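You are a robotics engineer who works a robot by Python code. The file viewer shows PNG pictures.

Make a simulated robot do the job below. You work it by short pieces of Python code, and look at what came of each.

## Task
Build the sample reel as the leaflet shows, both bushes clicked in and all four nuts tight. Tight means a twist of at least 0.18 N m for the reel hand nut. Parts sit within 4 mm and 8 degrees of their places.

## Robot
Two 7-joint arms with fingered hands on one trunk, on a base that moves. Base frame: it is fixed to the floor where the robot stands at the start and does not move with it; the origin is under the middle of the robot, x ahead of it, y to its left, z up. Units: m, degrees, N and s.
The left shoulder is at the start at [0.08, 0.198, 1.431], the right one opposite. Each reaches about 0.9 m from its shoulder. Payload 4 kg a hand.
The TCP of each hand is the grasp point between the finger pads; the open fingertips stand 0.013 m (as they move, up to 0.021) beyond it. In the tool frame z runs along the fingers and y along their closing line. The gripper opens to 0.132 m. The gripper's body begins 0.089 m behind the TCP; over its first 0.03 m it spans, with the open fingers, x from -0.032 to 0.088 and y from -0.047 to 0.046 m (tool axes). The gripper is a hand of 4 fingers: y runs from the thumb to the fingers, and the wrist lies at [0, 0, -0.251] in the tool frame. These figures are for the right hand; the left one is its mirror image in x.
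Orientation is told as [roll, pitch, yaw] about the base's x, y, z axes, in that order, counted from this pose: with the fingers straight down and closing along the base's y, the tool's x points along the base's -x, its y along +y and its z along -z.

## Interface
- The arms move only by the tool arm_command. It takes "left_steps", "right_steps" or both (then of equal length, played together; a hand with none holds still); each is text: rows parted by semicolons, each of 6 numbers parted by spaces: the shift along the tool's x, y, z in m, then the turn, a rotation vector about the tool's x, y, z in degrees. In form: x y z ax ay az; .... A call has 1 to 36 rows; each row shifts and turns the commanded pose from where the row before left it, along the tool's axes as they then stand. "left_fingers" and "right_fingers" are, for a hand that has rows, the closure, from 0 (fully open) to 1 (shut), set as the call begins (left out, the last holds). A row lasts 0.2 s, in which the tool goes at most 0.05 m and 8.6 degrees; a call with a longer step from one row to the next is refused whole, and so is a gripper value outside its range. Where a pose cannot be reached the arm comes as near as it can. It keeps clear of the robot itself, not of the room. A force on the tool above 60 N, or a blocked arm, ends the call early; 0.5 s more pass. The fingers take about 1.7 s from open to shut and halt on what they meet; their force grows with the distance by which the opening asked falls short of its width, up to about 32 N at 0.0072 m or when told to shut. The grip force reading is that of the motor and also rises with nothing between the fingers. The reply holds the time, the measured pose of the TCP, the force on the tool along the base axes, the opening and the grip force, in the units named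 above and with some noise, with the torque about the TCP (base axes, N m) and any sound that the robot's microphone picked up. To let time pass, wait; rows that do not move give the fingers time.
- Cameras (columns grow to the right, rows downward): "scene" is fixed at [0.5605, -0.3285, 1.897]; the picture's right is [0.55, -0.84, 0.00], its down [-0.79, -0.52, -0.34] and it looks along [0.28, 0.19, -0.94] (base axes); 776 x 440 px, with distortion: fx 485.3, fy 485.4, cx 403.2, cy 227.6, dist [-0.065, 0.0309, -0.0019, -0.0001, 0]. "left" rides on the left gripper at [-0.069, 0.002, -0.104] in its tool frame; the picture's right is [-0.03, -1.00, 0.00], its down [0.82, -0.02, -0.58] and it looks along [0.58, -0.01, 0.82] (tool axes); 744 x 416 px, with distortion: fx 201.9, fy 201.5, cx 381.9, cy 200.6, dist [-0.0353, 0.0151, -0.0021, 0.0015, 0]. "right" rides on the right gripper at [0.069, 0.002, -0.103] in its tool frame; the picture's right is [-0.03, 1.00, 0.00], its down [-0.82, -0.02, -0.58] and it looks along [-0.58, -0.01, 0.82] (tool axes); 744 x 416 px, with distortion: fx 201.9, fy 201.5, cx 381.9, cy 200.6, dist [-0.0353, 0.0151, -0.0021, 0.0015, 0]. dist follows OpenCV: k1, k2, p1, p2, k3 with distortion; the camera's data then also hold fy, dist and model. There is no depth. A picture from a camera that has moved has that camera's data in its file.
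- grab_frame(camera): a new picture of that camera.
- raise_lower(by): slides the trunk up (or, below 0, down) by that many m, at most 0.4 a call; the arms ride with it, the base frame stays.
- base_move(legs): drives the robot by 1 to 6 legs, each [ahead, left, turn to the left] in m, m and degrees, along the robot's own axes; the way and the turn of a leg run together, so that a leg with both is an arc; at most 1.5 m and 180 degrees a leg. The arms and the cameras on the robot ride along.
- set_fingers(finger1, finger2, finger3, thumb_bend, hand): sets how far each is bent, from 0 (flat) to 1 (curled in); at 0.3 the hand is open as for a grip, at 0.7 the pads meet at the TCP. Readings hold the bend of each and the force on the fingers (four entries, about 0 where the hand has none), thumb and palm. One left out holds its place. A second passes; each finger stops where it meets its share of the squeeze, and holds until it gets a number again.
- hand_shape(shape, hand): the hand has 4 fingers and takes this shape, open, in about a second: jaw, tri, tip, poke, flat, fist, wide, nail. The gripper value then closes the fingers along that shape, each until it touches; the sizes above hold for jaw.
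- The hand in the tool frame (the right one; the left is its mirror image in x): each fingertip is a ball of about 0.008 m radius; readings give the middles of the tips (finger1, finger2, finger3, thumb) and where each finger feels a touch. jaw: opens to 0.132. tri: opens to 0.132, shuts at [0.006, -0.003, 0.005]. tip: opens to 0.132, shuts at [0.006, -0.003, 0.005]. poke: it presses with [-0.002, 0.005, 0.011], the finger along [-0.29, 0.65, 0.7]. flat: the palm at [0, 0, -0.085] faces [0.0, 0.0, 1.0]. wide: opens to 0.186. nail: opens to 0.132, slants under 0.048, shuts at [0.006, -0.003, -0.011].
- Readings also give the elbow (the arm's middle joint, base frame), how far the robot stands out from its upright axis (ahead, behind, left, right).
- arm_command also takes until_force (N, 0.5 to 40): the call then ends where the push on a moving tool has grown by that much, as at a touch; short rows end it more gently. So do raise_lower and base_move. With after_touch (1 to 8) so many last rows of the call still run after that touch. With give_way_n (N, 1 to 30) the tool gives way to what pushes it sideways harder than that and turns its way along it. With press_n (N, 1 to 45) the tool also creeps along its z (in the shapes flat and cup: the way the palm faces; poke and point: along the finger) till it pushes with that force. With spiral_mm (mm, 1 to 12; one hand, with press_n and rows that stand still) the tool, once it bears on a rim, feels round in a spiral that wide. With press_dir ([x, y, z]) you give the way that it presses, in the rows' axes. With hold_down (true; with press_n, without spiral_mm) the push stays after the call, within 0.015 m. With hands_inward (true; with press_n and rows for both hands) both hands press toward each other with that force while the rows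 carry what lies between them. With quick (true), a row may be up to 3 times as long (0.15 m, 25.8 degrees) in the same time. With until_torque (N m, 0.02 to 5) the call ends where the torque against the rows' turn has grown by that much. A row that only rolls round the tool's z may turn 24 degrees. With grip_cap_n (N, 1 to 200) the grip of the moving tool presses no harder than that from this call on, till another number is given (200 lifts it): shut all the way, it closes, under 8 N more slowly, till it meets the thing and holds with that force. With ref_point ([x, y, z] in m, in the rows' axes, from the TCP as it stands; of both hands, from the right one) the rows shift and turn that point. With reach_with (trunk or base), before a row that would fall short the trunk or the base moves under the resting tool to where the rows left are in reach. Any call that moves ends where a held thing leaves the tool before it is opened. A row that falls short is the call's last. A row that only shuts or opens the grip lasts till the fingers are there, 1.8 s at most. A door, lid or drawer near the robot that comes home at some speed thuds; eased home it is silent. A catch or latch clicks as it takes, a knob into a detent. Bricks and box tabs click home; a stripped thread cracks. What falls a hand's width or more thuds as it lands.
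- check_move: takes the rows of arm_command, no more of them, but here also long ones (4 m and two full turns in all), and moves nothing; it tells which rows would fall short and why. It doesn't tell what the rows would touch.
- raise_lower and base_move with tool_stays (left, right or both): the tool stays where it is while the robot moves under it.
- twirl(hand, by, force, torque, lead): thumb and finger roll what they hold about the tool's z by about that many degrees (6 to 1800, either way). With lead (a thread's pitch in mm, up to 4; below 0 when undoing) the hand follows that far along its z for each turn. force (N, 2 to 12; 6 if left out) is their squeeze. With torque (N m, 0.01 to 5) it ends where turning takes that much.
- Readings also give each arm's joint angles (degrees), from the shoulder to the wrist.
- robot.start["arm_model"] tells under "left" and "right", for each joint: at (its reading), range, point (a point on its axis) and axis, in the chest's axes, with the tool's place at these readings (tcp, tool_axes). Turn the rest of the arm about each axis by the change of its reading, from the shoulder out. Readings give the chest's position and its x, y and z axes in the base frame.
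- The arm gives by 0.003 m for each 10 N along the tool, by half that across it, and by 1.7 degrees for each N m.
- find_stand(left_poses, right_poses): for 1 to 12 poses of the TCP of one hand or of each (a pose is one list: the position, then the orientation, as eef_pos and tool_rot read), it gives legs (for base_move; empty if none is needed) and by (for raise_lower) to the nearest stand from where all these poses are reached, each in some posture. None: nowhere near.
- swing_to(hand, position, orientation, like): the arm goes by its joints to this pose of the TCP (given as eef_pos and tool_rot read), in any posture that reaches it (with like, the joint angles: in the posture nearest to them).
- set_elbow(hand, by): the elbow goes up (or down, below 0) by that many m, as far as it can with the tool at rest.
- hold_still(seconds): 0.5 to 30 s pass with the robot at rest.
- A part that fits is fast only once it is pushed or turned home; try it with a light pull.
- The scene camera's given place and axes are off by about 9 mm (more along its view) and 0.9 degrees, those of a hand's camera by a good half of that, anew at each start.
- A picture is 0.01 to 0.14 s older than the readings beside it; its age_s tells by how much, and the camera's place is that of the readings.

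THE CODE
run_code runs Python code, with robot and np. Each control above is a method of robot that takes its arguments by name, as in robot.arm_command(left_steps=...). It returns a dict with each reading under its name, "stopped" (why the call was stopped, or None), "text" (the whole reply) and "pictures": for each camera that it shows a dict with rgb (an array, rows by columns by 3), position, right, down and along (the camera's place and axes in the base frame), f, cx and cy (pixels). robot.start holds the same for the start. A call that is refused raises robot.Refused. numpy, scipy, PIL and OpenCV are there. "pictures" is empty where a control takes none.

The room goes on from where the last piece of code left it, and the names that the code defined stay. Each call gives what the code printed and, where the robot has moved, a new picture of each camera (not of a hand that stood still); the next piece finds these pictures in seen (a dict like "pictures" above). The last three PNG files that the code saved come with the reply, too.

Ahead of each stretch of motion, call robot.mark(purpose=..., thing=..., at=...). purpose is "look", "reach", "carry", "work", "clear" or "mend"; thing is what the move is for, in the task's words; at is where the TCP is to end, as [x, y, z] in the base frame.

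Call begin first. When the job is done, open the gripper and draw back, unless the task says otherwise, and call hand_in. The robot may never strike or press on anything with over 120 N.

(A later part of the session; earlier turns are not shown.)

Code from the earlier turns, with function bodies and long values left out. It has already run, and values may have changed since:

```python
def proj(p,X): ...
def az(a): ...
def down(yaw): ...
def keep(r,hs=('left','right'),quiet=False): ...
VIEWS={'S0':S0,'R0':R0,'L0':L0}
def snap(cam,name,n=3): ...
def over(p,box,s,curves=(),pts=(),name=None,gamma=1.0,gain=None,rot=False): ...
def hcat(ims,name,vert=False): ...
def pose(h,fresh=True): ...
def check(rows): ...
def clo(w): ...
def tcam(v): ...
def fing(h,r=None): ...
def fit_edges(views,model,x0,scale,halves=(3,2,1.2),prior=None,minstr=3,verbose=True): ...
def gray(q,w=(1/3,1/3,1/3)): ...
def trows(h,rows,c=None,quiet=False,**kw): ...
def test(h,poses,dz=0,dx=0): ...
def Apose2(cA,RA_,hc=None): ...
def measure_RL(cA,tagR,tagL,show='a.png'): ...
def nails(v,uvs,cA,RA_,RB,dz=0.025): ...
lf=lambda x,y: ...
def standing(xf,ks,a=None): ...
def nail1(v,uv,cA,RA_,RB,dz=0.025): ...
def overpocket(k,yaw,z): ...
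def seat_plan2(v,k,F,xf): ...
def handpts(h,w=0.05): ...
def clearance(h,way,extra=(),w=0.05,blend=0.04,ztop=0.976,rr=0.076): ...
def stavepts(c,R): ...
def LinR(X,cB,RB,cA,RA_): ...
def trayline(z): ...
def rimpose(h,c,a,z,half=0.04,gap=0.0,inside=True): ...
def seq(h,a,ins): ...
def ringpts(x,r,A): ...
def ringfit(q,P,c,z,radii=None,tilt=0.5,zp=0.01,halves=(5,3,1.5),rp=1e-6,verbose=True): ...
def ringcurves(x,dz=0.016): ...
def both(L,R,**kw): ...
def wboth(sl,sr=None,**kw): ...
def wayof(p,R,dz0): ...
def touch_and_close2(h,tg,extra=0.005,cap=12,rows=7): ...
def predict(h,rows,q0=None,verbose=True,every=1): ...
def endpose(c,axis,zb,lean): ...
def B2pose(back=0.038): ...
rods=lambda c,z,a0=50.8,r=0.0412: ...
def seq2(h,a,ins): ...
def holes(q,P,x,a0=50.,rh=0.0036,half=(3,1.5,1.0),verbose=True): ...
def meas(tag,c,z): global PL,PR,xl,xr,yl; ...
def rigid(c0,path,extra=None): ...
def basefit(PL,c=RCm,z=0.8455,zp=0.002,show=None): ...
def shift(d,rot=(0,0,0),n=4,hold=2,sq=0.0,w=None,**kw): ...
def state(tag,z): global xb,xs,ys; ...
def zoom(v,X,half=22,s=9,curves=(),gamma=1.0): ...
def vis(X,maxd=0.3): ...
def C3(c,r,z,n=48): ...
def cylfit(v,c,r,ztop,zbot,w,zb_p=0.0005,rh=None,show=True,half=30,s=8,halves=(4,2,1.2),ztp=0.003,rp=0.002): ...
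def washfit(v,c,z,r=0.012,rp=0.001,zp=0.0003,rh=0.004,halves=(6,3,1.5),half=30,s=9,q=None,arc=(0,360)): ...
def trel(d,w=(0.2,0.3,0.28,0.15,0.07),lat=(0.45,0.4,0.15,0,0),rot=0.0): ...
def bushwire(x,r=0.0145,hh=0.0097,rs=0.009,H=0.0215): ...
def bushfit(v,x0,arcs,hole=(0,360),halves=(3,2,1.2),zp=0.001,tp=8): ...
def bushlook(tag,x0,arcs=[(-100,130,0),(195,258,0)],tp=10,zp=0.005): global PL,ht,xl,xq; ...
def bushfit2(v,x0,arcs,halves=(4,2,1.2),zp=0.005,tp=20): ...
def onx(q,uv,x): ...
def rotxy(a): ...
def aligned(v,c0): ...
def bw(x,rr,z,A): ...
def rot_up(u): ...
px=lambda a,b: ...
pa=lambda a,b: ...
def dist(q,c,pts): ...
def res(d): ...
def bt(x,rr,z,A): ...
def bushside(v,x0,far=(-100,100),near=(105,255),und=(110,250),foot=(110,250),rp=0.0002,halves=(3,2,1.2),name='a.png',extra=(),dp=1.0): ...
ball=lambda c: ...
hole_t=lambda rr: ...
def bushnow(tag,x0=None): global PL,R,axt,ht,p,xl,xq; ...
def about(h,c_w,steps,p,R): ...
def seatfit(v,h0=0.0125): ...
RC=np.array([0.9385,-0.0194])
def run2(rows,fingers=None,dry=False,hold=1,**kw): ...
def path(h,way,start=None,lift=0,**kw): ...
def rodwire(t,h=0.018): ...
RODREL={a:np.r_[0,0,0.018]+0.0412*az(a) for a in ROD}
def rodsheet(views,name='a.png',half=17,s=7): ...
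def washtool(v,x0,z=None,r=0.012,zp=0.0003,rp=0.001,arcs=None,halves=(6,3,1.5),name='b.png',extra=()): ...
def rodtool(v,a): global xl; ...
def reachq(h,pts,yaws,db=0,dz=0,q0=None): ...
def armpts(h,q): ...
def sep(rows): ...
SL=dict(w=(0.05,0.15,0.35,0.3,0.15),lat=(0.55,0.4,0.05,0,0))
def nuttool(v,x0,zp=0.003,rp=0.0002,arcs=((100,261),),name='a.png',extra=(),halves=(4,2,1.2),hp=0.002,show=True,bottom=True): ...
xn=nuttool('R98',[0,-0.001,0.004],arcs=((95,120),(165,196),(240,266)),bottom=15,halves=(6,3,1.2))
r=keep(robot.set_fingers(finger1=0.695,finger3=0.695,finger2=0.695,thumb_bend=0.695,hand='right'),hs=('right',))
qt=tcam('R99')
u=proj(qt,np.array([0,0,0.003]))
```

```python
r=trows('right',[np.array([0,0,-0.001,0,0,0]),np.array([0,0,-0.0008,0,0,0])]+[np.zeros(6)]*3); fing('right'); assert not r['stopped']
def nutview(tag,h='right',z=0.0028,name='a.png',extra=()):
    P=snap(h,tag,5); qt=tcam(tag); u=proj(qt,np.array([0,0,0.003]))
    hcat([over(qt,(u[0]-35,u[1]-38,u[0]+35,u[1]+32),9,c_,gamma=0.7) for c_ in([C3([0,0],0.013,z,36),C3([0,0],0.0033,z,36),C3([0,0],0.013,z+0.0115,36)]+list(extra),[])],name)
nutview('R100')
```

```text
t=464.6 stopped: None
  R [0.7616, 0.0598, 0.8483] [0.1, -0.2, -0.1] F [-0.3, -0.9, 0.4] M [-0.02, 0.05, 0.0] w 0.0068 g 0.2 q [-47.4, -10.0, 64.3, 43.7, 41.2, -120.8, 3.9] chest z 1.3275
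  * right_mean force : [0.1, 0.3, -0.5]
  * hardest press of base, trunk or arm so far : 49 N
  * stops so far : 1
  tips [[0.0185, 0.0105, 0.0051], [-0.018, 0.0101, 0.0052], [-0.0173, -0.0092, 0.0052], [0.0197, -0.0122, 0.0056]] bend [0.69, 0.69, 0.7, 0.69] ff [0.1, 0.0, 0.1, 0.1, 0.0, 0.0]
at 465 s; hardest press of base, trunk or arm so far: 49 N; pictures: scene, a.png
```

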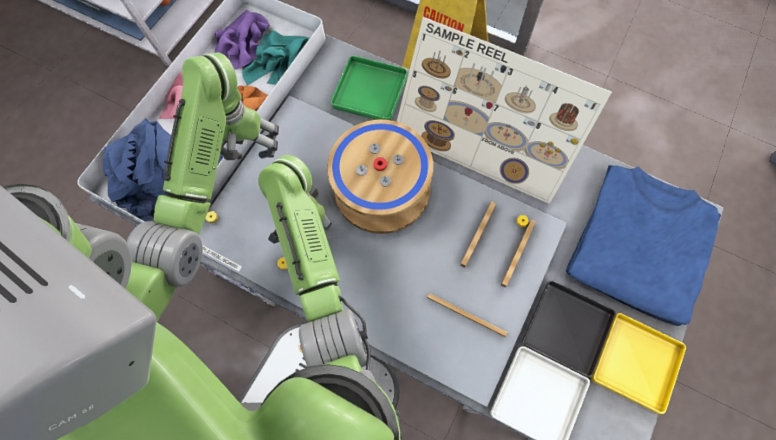

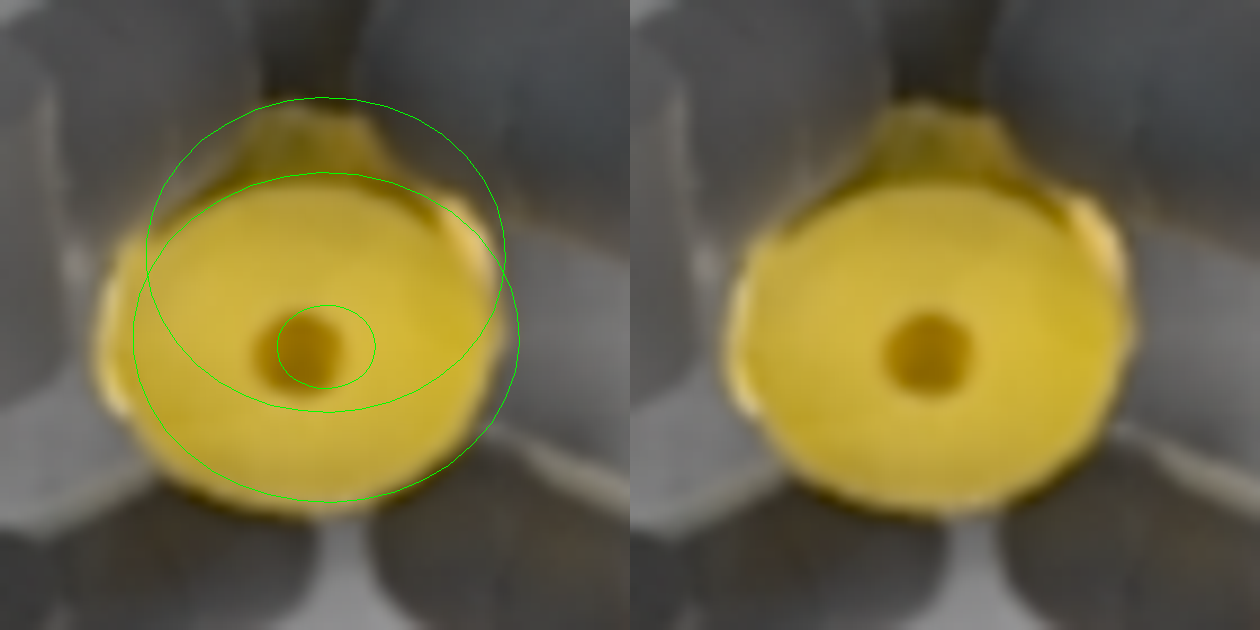

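```python
r=keep(robot.set_fingers(finger1=0.706,finger3=0.706,finger2=0.706,thumb_bend=0.706,hand='right'),hs=('right',)); fing('right')
nutview('R101')
```

```text
t=465.6 stopped: None
  R [0.7616, 0.0599, 0.8485] [0.1, -0.2, -0.1] F [0.2, 0.4, -0.5] M [0.01, -0.01, 0.02] w 0.0011 g 0.8 q [-47.4, -10.0, 64.3, 43.7, 41.2, -120.8, 3.9] chest z 1.3275
  * right_mean force : [-0.05, 0.08, 0.0]
  * hardest press of base, trunk or arm so far : 49 N
  * stops so far : 1
  tips [[0.0183, 0.0077, 0.0056], [-0.0177, 0.0085, 0.0049], [-0.018, -0.0085, 0.0062], [0.0192, -0.0078, 0.0047]] bend [0.7, 0.7, 0.7, 0.7] ff [0.2, 0.2, 0.2, 0.1, 0.2, 0.0]
at 466 s; hardest press of base, trunk or arm so far: 49 N; pictures: scene, right, a.png
```

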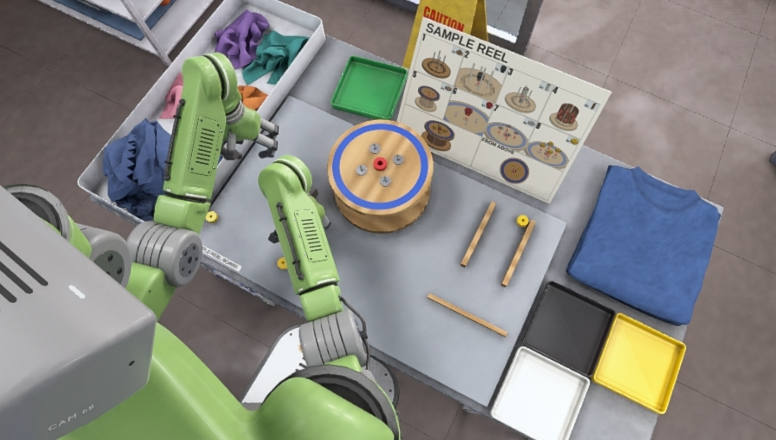

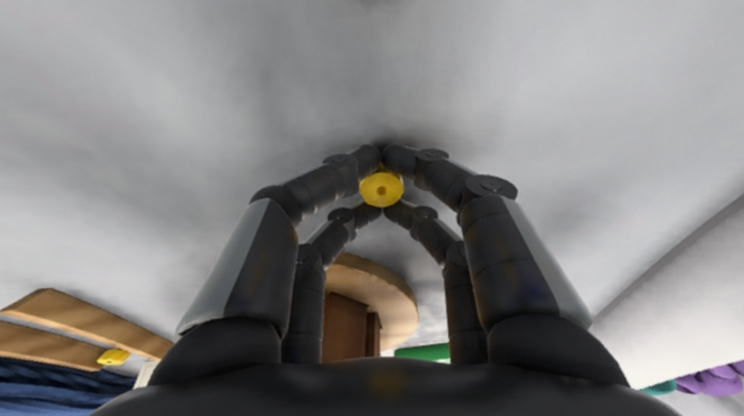

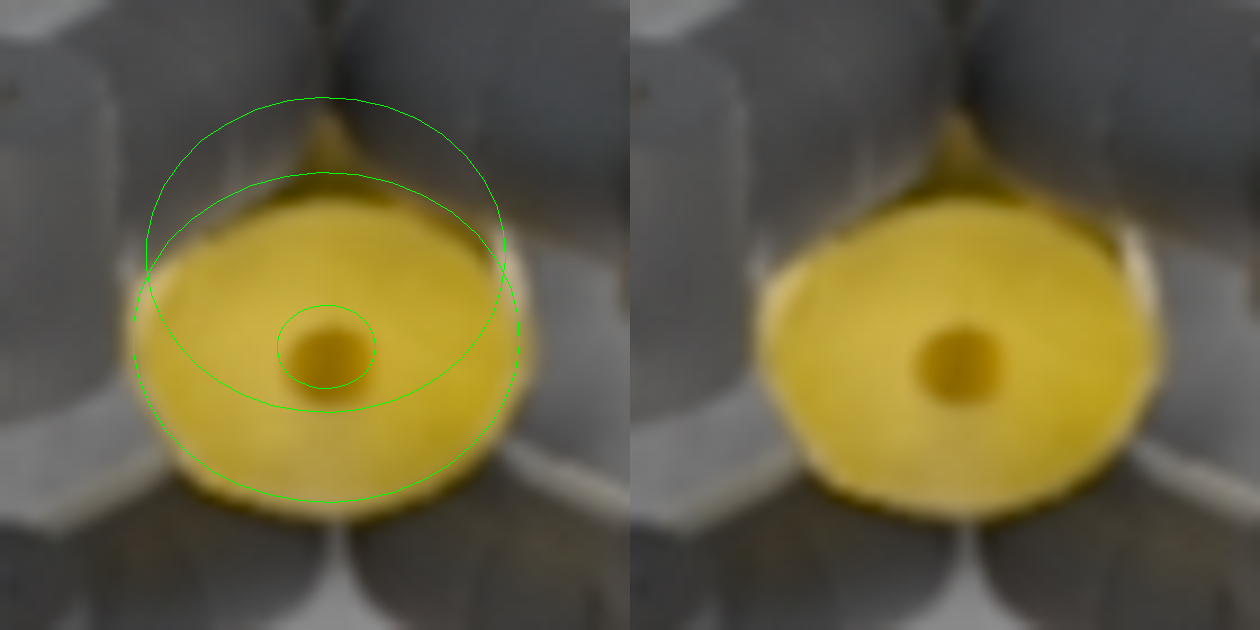

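```python
r=keep(robot.set_fingers(finger1=0.722,finger3=0.722,finger2=0.722,thumb_bend=0.720,hand='right'),hs=('right',)); fing('right')
nutview('R102')
```

```text
t=466.5 stopped: None
  R [0.7616, 0.0599, 0.8485] [0.1, -0.2, -0.1] F [-0.2, 0.7, 0.6] M [-0.02, 0.01, 0.02] w 0.0 g 0.0 q [-47.4, -10.0, 64.3, 43.7, 41.2, -120.8, 3.9] chest z 1.3275
  * right_mean force : [0.07, -0.16, -0.35]
  * hardest press of base, trunk or arm so far : 49 N
  * stops so far : 1
  tips [[0.0183, 0.0074, 0.0048], [-0.0184, 0.0067, 0.0043], [-0.0182, -0.0066, 0.0036], [0.0194, -0.0062, 0.0045]] bend [0.71, 0.71, 0.71, 0.7] ff [0.1, 0.0, 0.0, 0.0, 0.0, 0.0]
at 467 s; hardest press of base, trunk or arm so far: 49 N; pictures: scene, a.png
```

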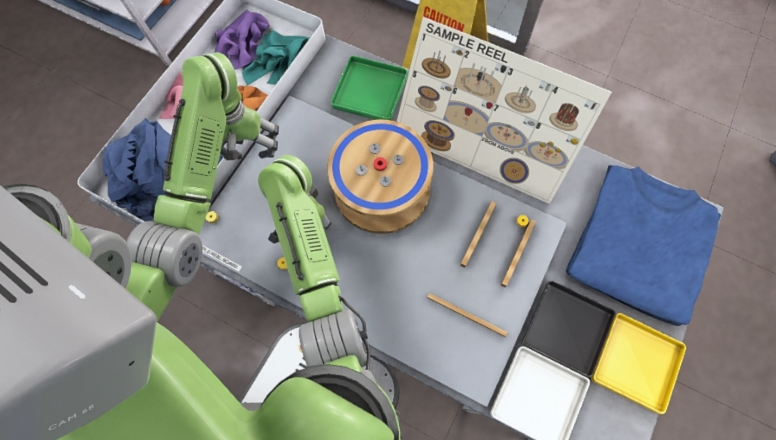

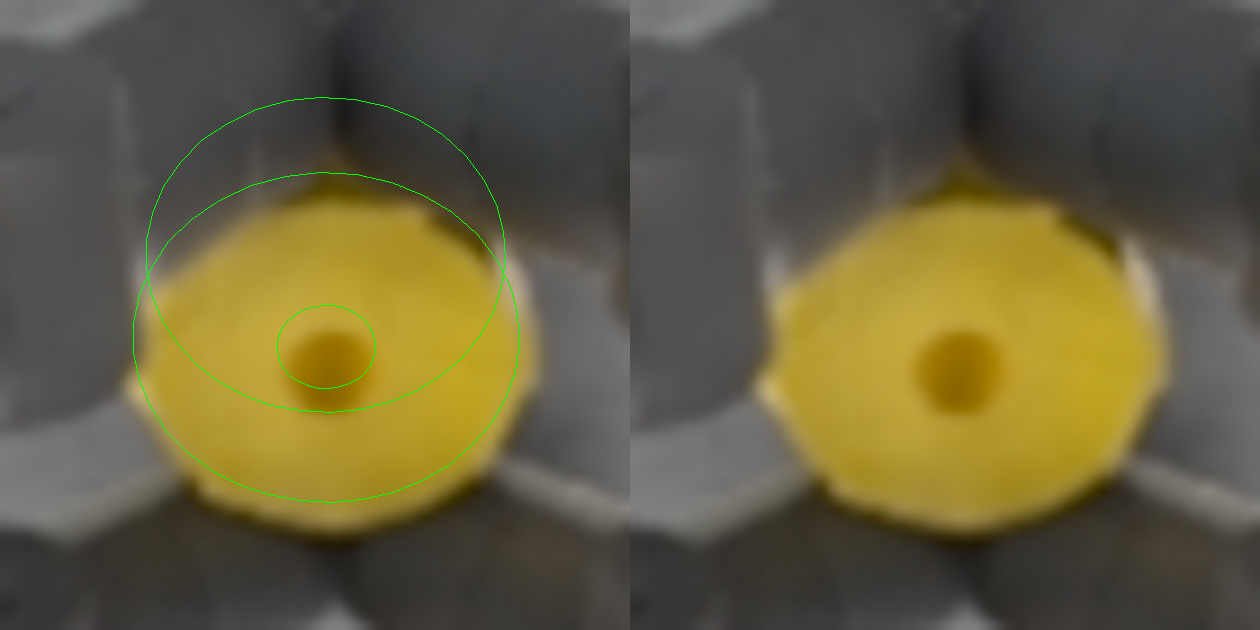

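```python
r=trows('right',[np.array([0,0,-0.004,0,0,0]),np.array([0,0,-0.006,0,0,0]),np.zeros(6)]); fing('right'); assert not r['stopped']
r=keep(robot.hold_still(seconds=0.5),hs=('right',)); fing('right')
nutview('R103')
```

```text
t=467.4 stopped: None
  R [0.7592, 0.0588, 0.8596] [0.2, -0.2, -0.1] F [-0.5, 0.0, -1.0] M [-0.02, -0.03, -0.01] w 0.0 g 0.0 q [-47.4, -10.9, 66.3, 43.9, 42.3, -122.7, 4.9] chest z 1.3275
  * hardest press of base, trunk or arm so far : 49 N
  * stops so far : 1
  tips [[0.0183, 0.0074, 0.0048], [-0.0184, 0.0067, 0.0043], [-0.0182, -0.0066, 0.0036], [0.0194, -0.0062, 0.0045]] bend [0.71, 0.71, 0.71, 0.7] ff [0.0, 0.0, 0.1, 0.1, 0.0, 0.0]
t=467.9 stopped: None
  R [0.7592, 0.0587, 0.8593] [0.1, -0.2, -0.1] F [-0.6, 0.2, 0.7] M [0.0, 0.01, 0.04] w 0.0 g 0.1 q [-47.4, -10.9, 66.2, 43.8, 42.3, -122.7, 4.9] chest z 1.3275
  * right_mean force : [-0.29, -0.04, -0.31]
  * hardest press of base, trunk or arm so far : 49 N
  * stops so far : 1
  tips [[0.0183, 0.0074, 0.0048], [-0.0184, 0.0067, 0.0043], [-0.0182, -0.0066, 0.0036], [0.0194, -0.0062, 0.0045]] bend [0.71, 0.71, 0.71, 0.7] ff [0.0, 0.0, 0.0, 0.0, 0.0, 0.0]
at 468 s; hardest press of base, trunk or arm so far: 49 N; pictures: scene, right, a.png
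```

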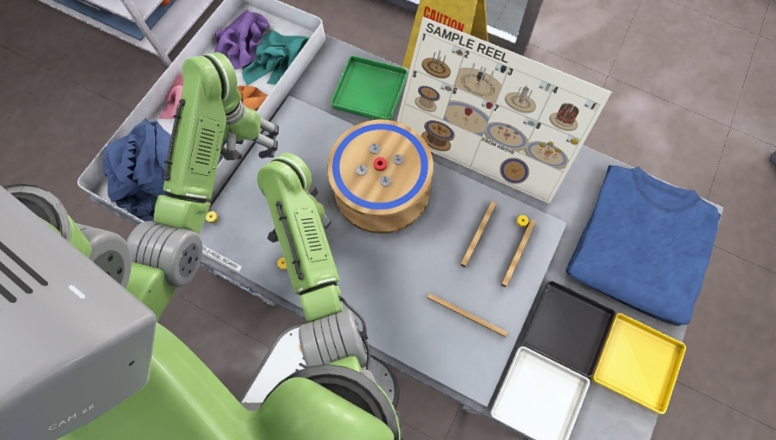

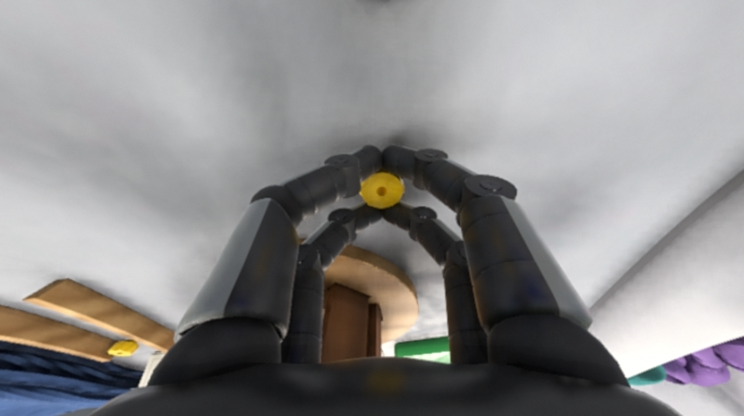

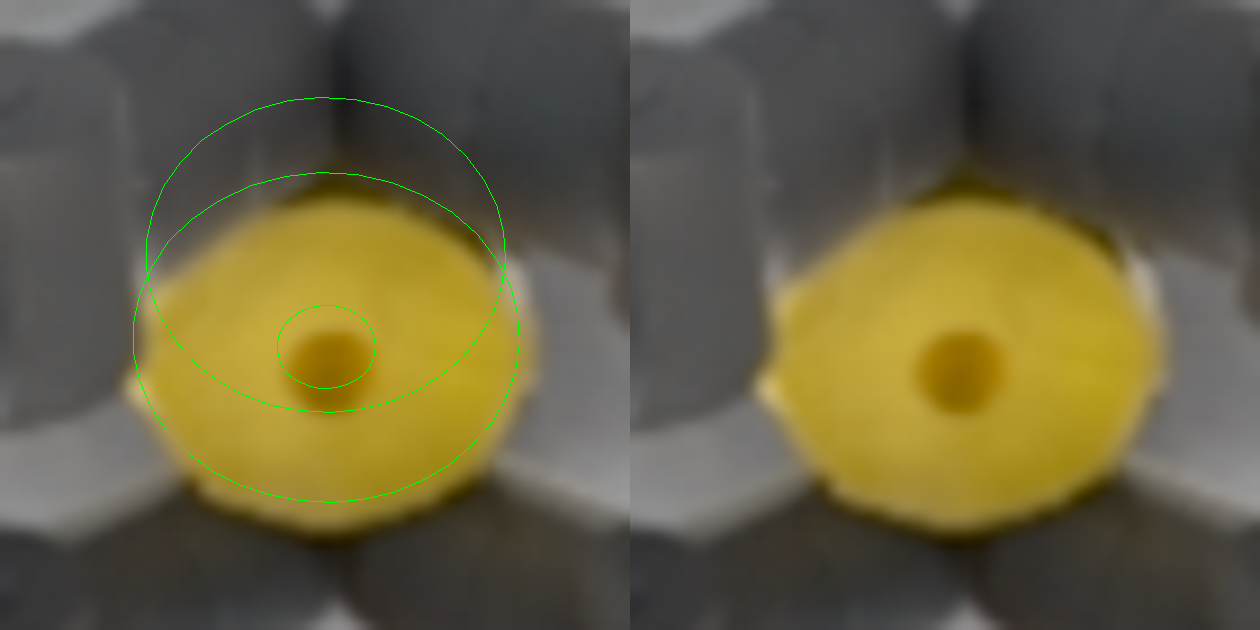

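```python
pR,RR=pose('right'); Rf=down(138); pf=np.r_[RC,0.9545]+RODREL[320.8]+[0,0,0.008+0.011]
wayR=[(pR+[0.002,-0.003,0.05],down(8)),(np.array([0.785,0.015,1.0]),down(45)),(pf+[-0.04,0.01,0.018],down(122)),(pf,Rf)]
rows={'right':path('right',wayR,blend=0.04,ease=(3,3),w=8.2)}
c_=clearance('right',wayR,w=0.01,rr=0.116,ztop=0.955); c2=clearance('right',wayR,w=0.01,rr=0.045,ztop=0.973); s_=sep(rows); print(c_,c2,s_); run2(rows,dry=True); assert c_[0]>0.01 and c2[0]>0.003 and s_[1][0]>0.04
robot.mark(purpose="carry",thing="nut",at=[round(float(v),4) for v in pf-[0,0,0.01]])
r=run2(rows); assert not r['stopped']; fing('right')
PR=snap('right','R104',5); rt,xr=rodtool('R104',320.8); print('rod',rt,xr)
nutview('R104',z=-0.0005,extra=[C3(rt,0.003,rt[2],16)])
```

```text
(np.float64(0.0166), np.float64(0.8505)) (np.float64(0.0062), np.float64(0.8505)) ('hand-hand, arm axes, hand-arm axis', array([0.047, 0.155, 0.088]))
right [0.048 0.165 0.424] [ -22.   29.   34.   54.   71. -160. -131.]
22 every row is in reach
t=472.6 stopped: None
  R [0.9707, -0.0441, 0.9898] [-0.1, -0.2, 138.0] F [0.5, 0.6, -0.3] M [-0.04, -0.01, -0.04] w 0.0 g 0.1 q [-21.8, 23.0, 51.0, 37.0, 57.3, -144.2, -143.8] chest z 1.3339
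  * hardest press of base, trunk or arm so far : 49 N
  * stops so far : 1
  tips [[0.0183, 0.0074, 0.0048], [-0.0184, 0.0067, 0.0043], [-0.0182, -0.0066, 0.0036], [0.0194, -0.0062, 0.0045]] bend [0.71, 0.71, 0.71, 0.7] ff [0.1, 0.0, 0.1, 0.1, 0.0, 0.0]
rod [-0.0006  0.0016  0.0186] [ 0.9379 -0.0187  0.9553  0.0976 -0.2849  0.0883  0.1041]
at 473 s; hardest press of base, trunk or arm so far: 49 N; pictures: scene, right, a.png
```

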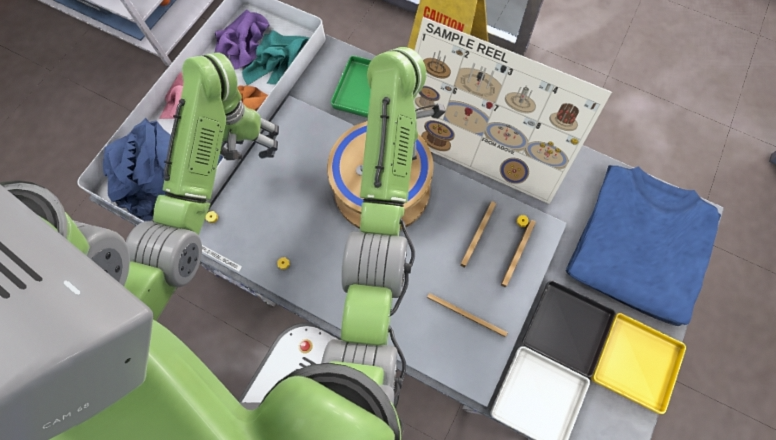

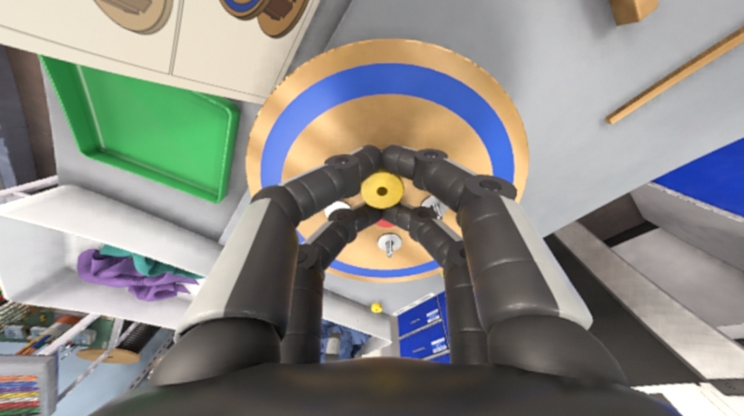

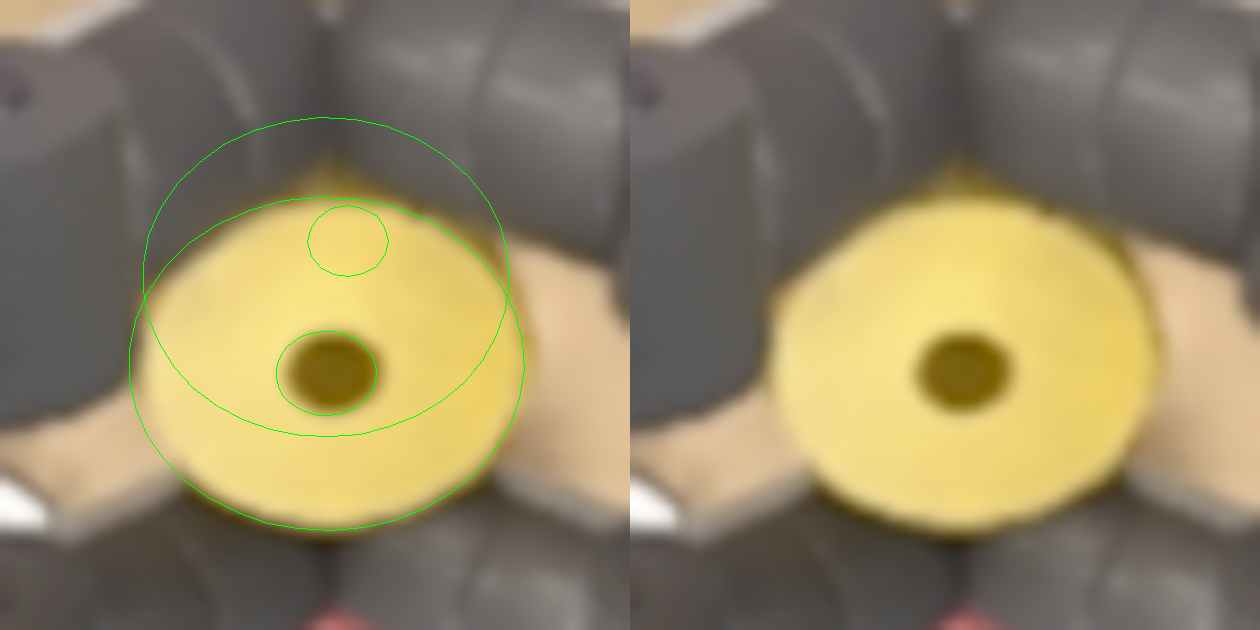

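```python
r=trows('right',trel([-0.0006,0.0007,0.0065],**SL),quiet=True); assert not r['stopped']
PR=snap('right','R105',3); rt,xr=rodtool('R105',320.8); print('rod',rt,r['right_contact_force'])
r=trows('right',[np.array([rt[0]*0.7,(rt[1]-0.0009)*0.7,0.0005,0,0,0])]+[np.zeros(6)]*3,press_n=2); fing('right'); assert not r['stopped']
PR=snap('right','R106',5); rt,xr=rodtool('R106',320.8); print('rod',rt)
nutview('R106',z=-0.0005,extra=[C3(rt,0.003,rt[2],16)])
```

```text
rod [0.0005 0.0022 0.0127] [1.0, 0.1, 0.9]
t=475.2 stopped: None
  R [0.97, -0.0445, 0.98] [-0.1, -0.2, 137.9] F [-0.6, -0.5, 0.4] M [0.01, -0.02, 0.03] w 0.0 g 0.0 q [-21.9, 22.5, 49.4, 38.2, 56.0, -142.5, -145.1] chest z 1.3339
  * right_mean force : [-0.06, -0.16, -0.19]
  * hardest press of base, trunk or arm so far : 49 N
  * stops so far : 1
  tips [[0.0183, 0.0074, 0.0048], [-0.0184, 0.0067, 0.0043], [-0.0182, -0.0066, 0.0036], [0.0194, -0.0062, 0.0045]] bend [0.71, 0.71, 0.71, 0.7] ff [0.0, 0.0, 0.0, 0.0, 0.1, 0.1]
rod [0.0001 0.001  0.0079]
at 475 s; hardest press of base, trunk or arm so far: 49 N; pictures: scene, right, a.png
```

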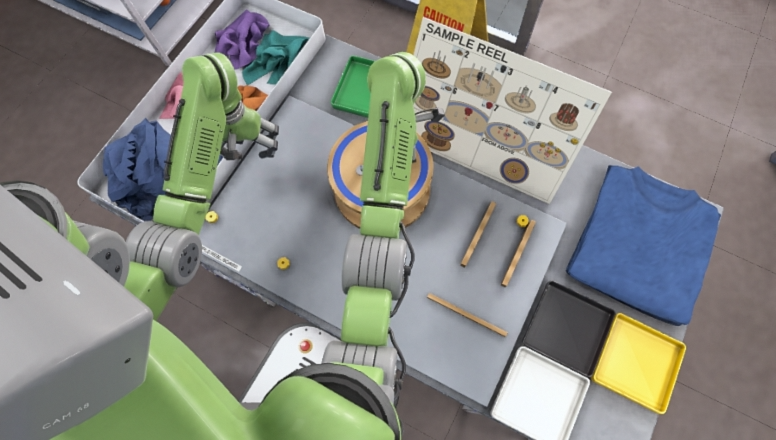

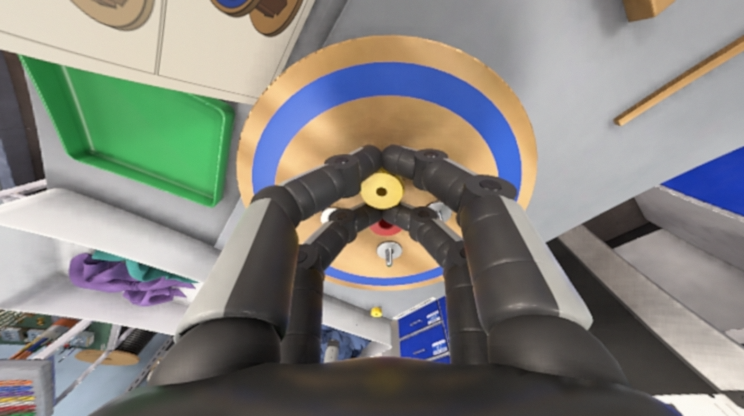

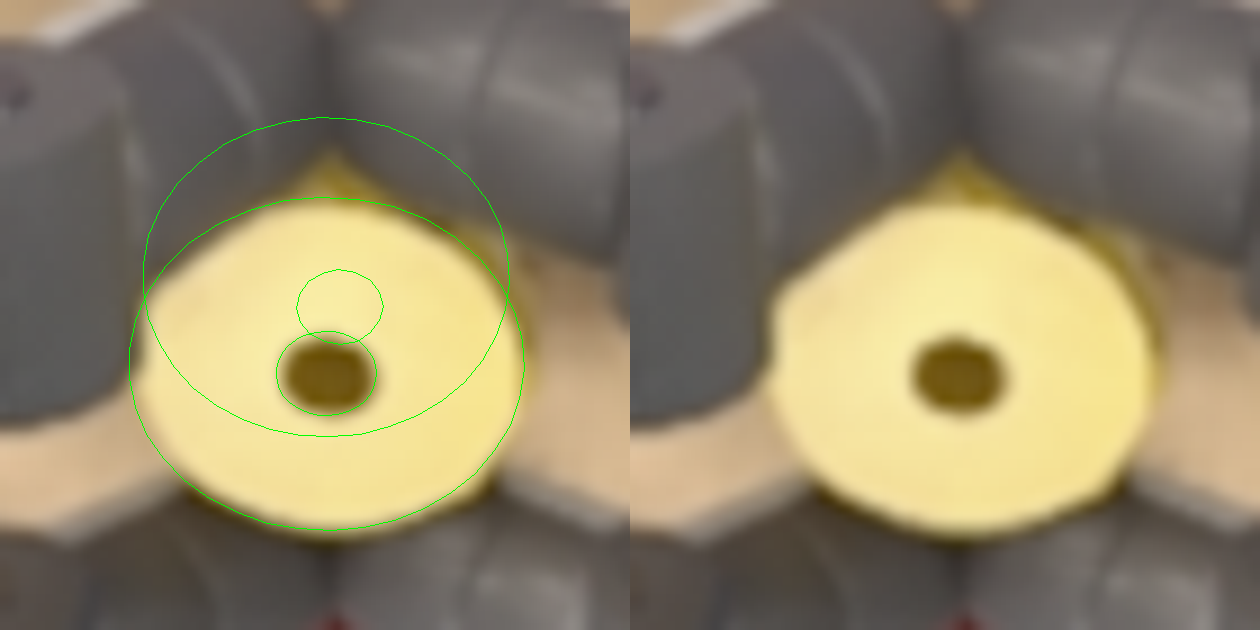

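```python
r=trows('right',[np.zeros(6)]*4,press_n=2); fing('right'); assert not r['stopped']
PR=snap('right','R107',5); rt,xr=rodtool('R107',320.8); print('rod',rt)
nutview('R107',z=-0.0005,extra=[C3(rt,0.003,rt[2],16)])
```

```text
t=476.5 stopped: None
  R [0.9704, -0.0436, 0.9781] [-0.1, -0.2, 137.9] F [-0.3, -0.2, 0.0] M [-0.02, -0.02, 0.0] w 0.0 g 0.0 q [-21.9, 22.4, 48.9, 38.6, 55.5, -141.8, -145.5] chest z 1.3339
  * right_mean force : [0.14, -0.09, -0.18]
  * hardest press of base, trunk or arm so far : 49 N
  * stops so far : 1
  tips [[0.0183, 0.0074, 0.0048], [-0.0184, 0.0067, 0.0043], [-0.0182, -0.0066, 0.0036], [0.0194, -0.0062, 0.0045]] bend [0.71, 0.71, 0.71, 0.7] ff [0.1, 0.0, 0.1, 0.0, 0.0, 0.1]
rod [-0.0002  0.0009  0.0045]
at 477 s; hardest press of base, trunk or arm so far: 49 N; pictures: scene, right, a.png
```

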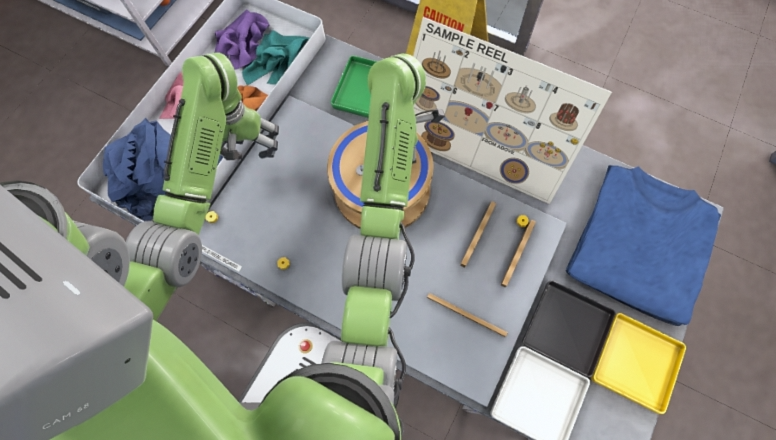

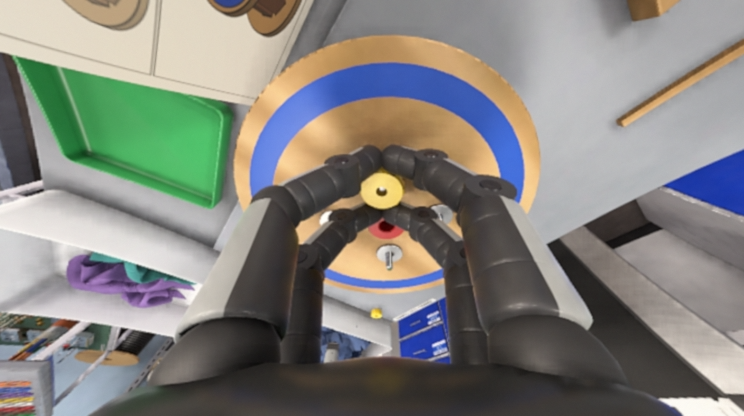

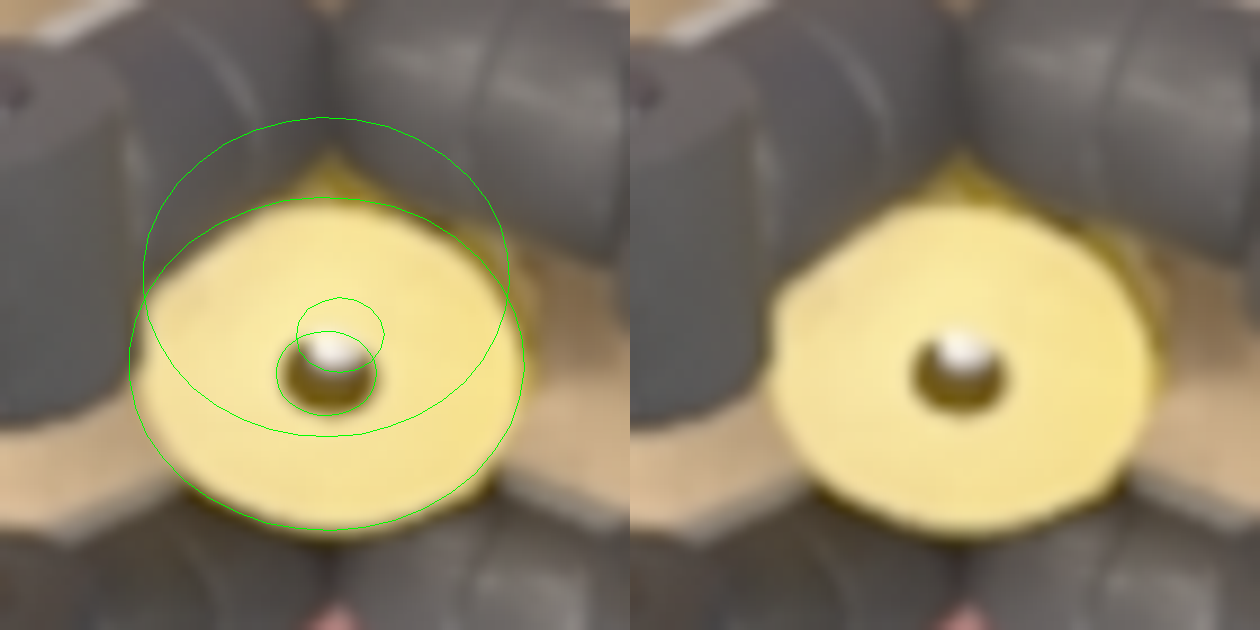

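```python
r=trows('right',[np.array([0,0.0002,0.001,0,0,0])]*2+[np.array([0,0,0.001,0,0,0])]*2+[np.zeros(6)]*3,press_n=2); fing('right'); assert not r['stopped']
PR=snap('right','R108',5); rt,xr=rodtool('R108',320.8); print('rod',rt)
nutview('R108',z=-0.0005,extra=[C3(rt,0.003,rt[2],16)])
```

```text
t=478.4 stopped: None
  R [0.9705, -0.0456, 0.9706] [-0.1, -0.2, 137.9] F [0.6, -0.9, 1.2] M [-0.04, -0.01, 0.0] w 0.0 g 0.1 q [-21.9, 22.3, 48.0, 39.1, 54.7, -140.8, -146.3] chest z 1.3339
  * right_mean force : [0.64, -0.41, 1.33]
  * hardest press of base, trunk or arm so far : 49 N
  * stops so far : 1
  tips [[0.0183, 0.0074, 0.0048], [-0.0184, 0.0067, 0.0043], [-0.0182, -0.0066, 0.0036], [0.0194, -0.0062, 0.0045]] bend [0.71, 0.71, 0.71, 0.7] ff [0.1, 0.0, 0.1, 0.0, 0.0, 0.0]
rod [-0.      0.0006 -0.0019]
at 478 s; hardest press of base, trunk or arm so far: 49 N; pictures: scene, right, a.png
```

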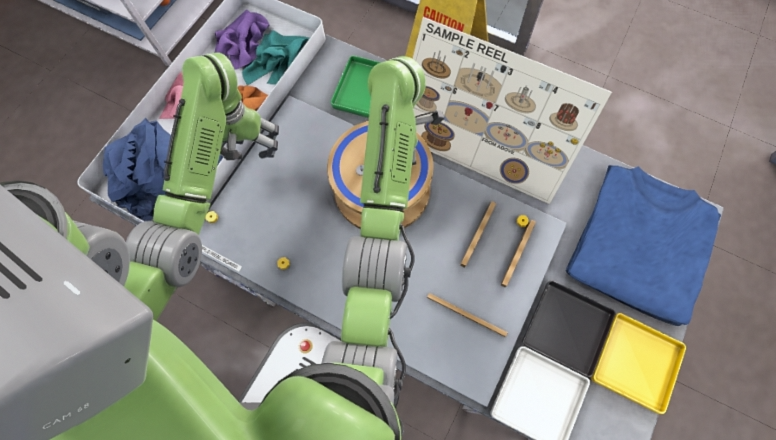

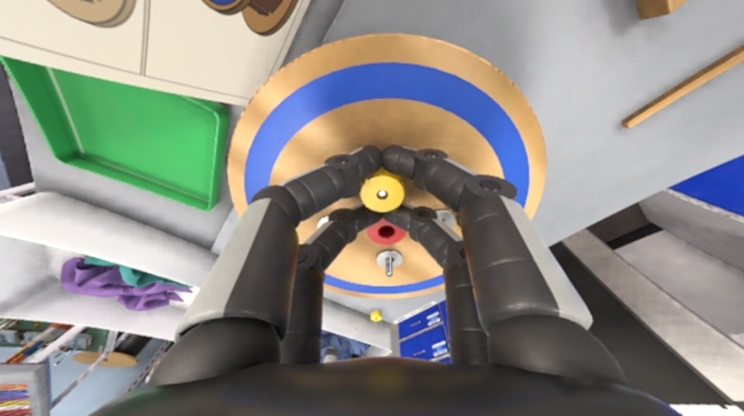

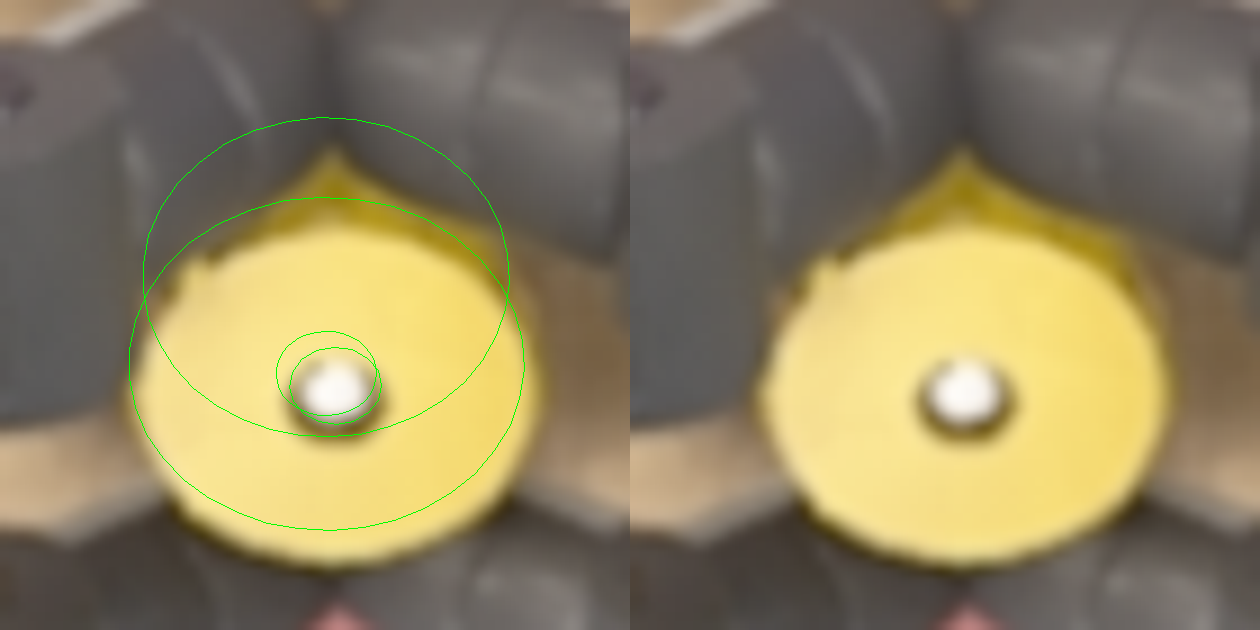

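```python
robot.mark(purpose="work",thing="nut",at=[0.9705,-0.0456,0.974])
r=trows('right',[np.zeros(6),np.array([0,0.0004,-0.003,0,0,0]),np.array([0,0,-0.0025,0,0,0])],c=clo(0.010)); assert not r['stopped']
PR=snap('right','R109',5); rt,xr=rodtool('R109',320.8); print('rod',rt)
def nutheight(v,a,h0,name='a.png',arcs=((100,125),(160,201),(235,261)),show=True):
    """height of the nut's top over the flange, the nut being on rod a"""
    qt=tcam(v); P=VIEWS[v]; rt,xr=rodtool(v,a); a0=0 if P['cam']=='right' else 180; fz=rt[2]+0.0187
    f=lambda y,rr,A:np.array([[rt[0]+y[0],rt[1]+y[1],fz-y[2]]+rr*az(a0+k) for k in A])
    def m(y,vi): return [(f(y,y[3],np.arange(k0,k1,5.)),0) for k0,k1 in arcs] if vi==0 else [(f(y,y[3],np.arange(-25,26,5.)),0)]
    y=fit_edges([(qt,gray(P,(0.5,0.5,-1))),(qt,gray(P,(0.4,0.6,0)))],m,[0,0,h0,0.0131],[.001]*4,halves=(3,2,1.2),prior=[.0001,.0005,.01,.0003],minstr=2,verbose=False)
    u=proj(qt,np.array([rt[0],rt[1],fz-y[2]]))
    if show: hcat([over(qt,(u[0]-35,u[1]-38,u[0]+35,u[1]+32),9,c_,gamma=0.8) for c_ in([c for vi in(0,1) for c,s_ in m(y,vi)]+[C3(rt,0.002,rt[2],16),C3(rt,0.003,fz-y[2],16)],[])],name)
    print('nut top %.1f mm over flange, r %.1f; TCP %.1f over flange; rod at'%(y[2]*1e3,y[3]*1e3,fz*1e3),np.round(rt[:2]*1e3,1)); return y[2],rt
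hN,rt=nutheight('R109',320.8,0.0205)
```

```text
t=479.5 stopped: None
  R [0.9692, -0.0442, 0.9766] [-0.1, -0.2, 137.9] F [-0.1, -0.1, -0.6] M [-0.03, 0.03, -0.02] w 0.01 g 0.0 q [-21.9, 21.9, 49.1, 38.8, 55.4, -141.7, -145.5] chest z 1.3339
  * hardest press of base, trunk or arm so far : 49 N
  * stops so far : 1
  tips [[0.0179, 0.0137, 0.0056], [-0.0181, 0.0137, 0.0047], [-0.0179, -0.0126, 0.0053], [0.0191, -0.013, 0.0051]] bend [0.67, 0.67, 0.67, 0.67] ff [0.1, 0.0, 0.1, 0.0, 0.0, 0.0]
rod [0.0007 0.0004 0.0019]
nut top 21.0 mm over flange, r 12.7; TCP 20.6 over flange; rod at [0.7 0.4]
at 480 s; hardest press of base, trunk or arm so far: 49 N; pictures: scene, right, a.png
```

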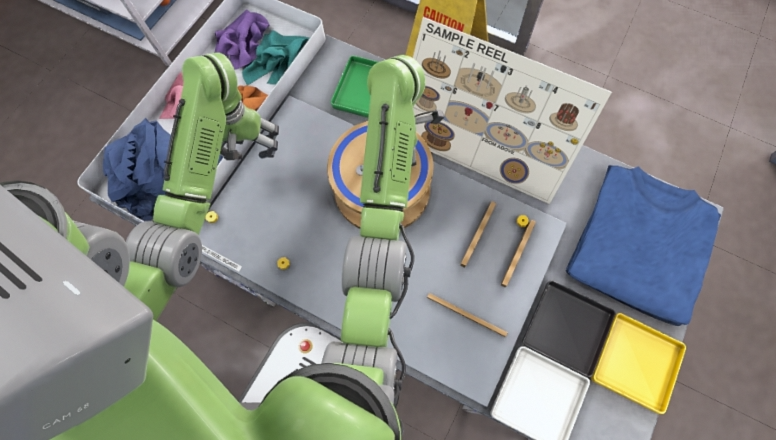

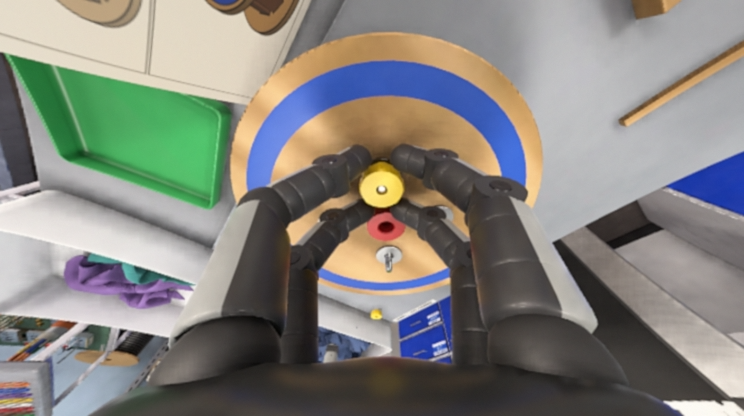

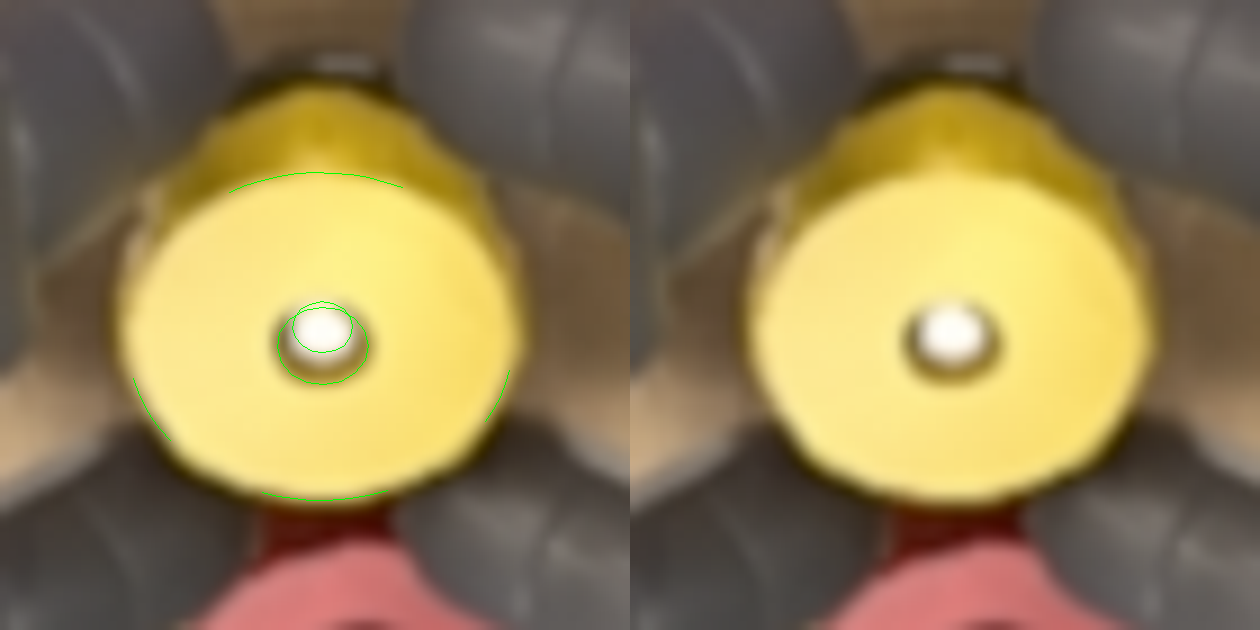

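```python
def roll(total,step=24,ease=True,dz=0.0):
    n=int(np.ceil(abs(total)/step-1e-9)); a=np.full(n,total/n)
    return [np.array([0,0,dz/n,0,0,x]) for x in a]
rows=[np.array([0.0004,0.0003,0,0,0,0]),np.zeros(6)]+roll(288)
print(check({'right':rows}))
r=trows('right',rows,c=1.0,grip_cap_n=20,press_n=3); print(r.get('heard'))
PR=snap('right','R110',5); hN,rt=nutheight('R110',320.8,0.020)
```

```text
every row is in reach
t=483.0 stopped: None
  R [0.9694, -0.0469, 0.9732] [0.2, 0.2, -150.3] F [1.8, 0.4, 2.1] M [0.01, 0.03, 0.02] w 0.0 g 19.3 q [-21.9, 21.2, 73.9, 1.0, 39.6, -118.0, 126.9] chest z 1.3339
  * hardest press of base, trunk or arm so far : 49 N
  * stops so far : 1
  tips [[0.0182, 0.0013, 0.0024], [-0.0181, 0.0035, 0.0042], [-0.0176, -0.0025, 0.0031], [0.0185, -0.0056, 0.0049]] bend [0.73, 0.72, 0.73, 0.7] ff [0.0, 0.1, 0.0, 0.0, 0.0, 0.0]
None
nut top 21.1 mm over flange, r 12.3; TCP 18.9 over flange; rod at [0.3 0.1]
at 483 s; hardest press of base, trunk or arm so far: 49 N; pictures: scene, right, a.png
```

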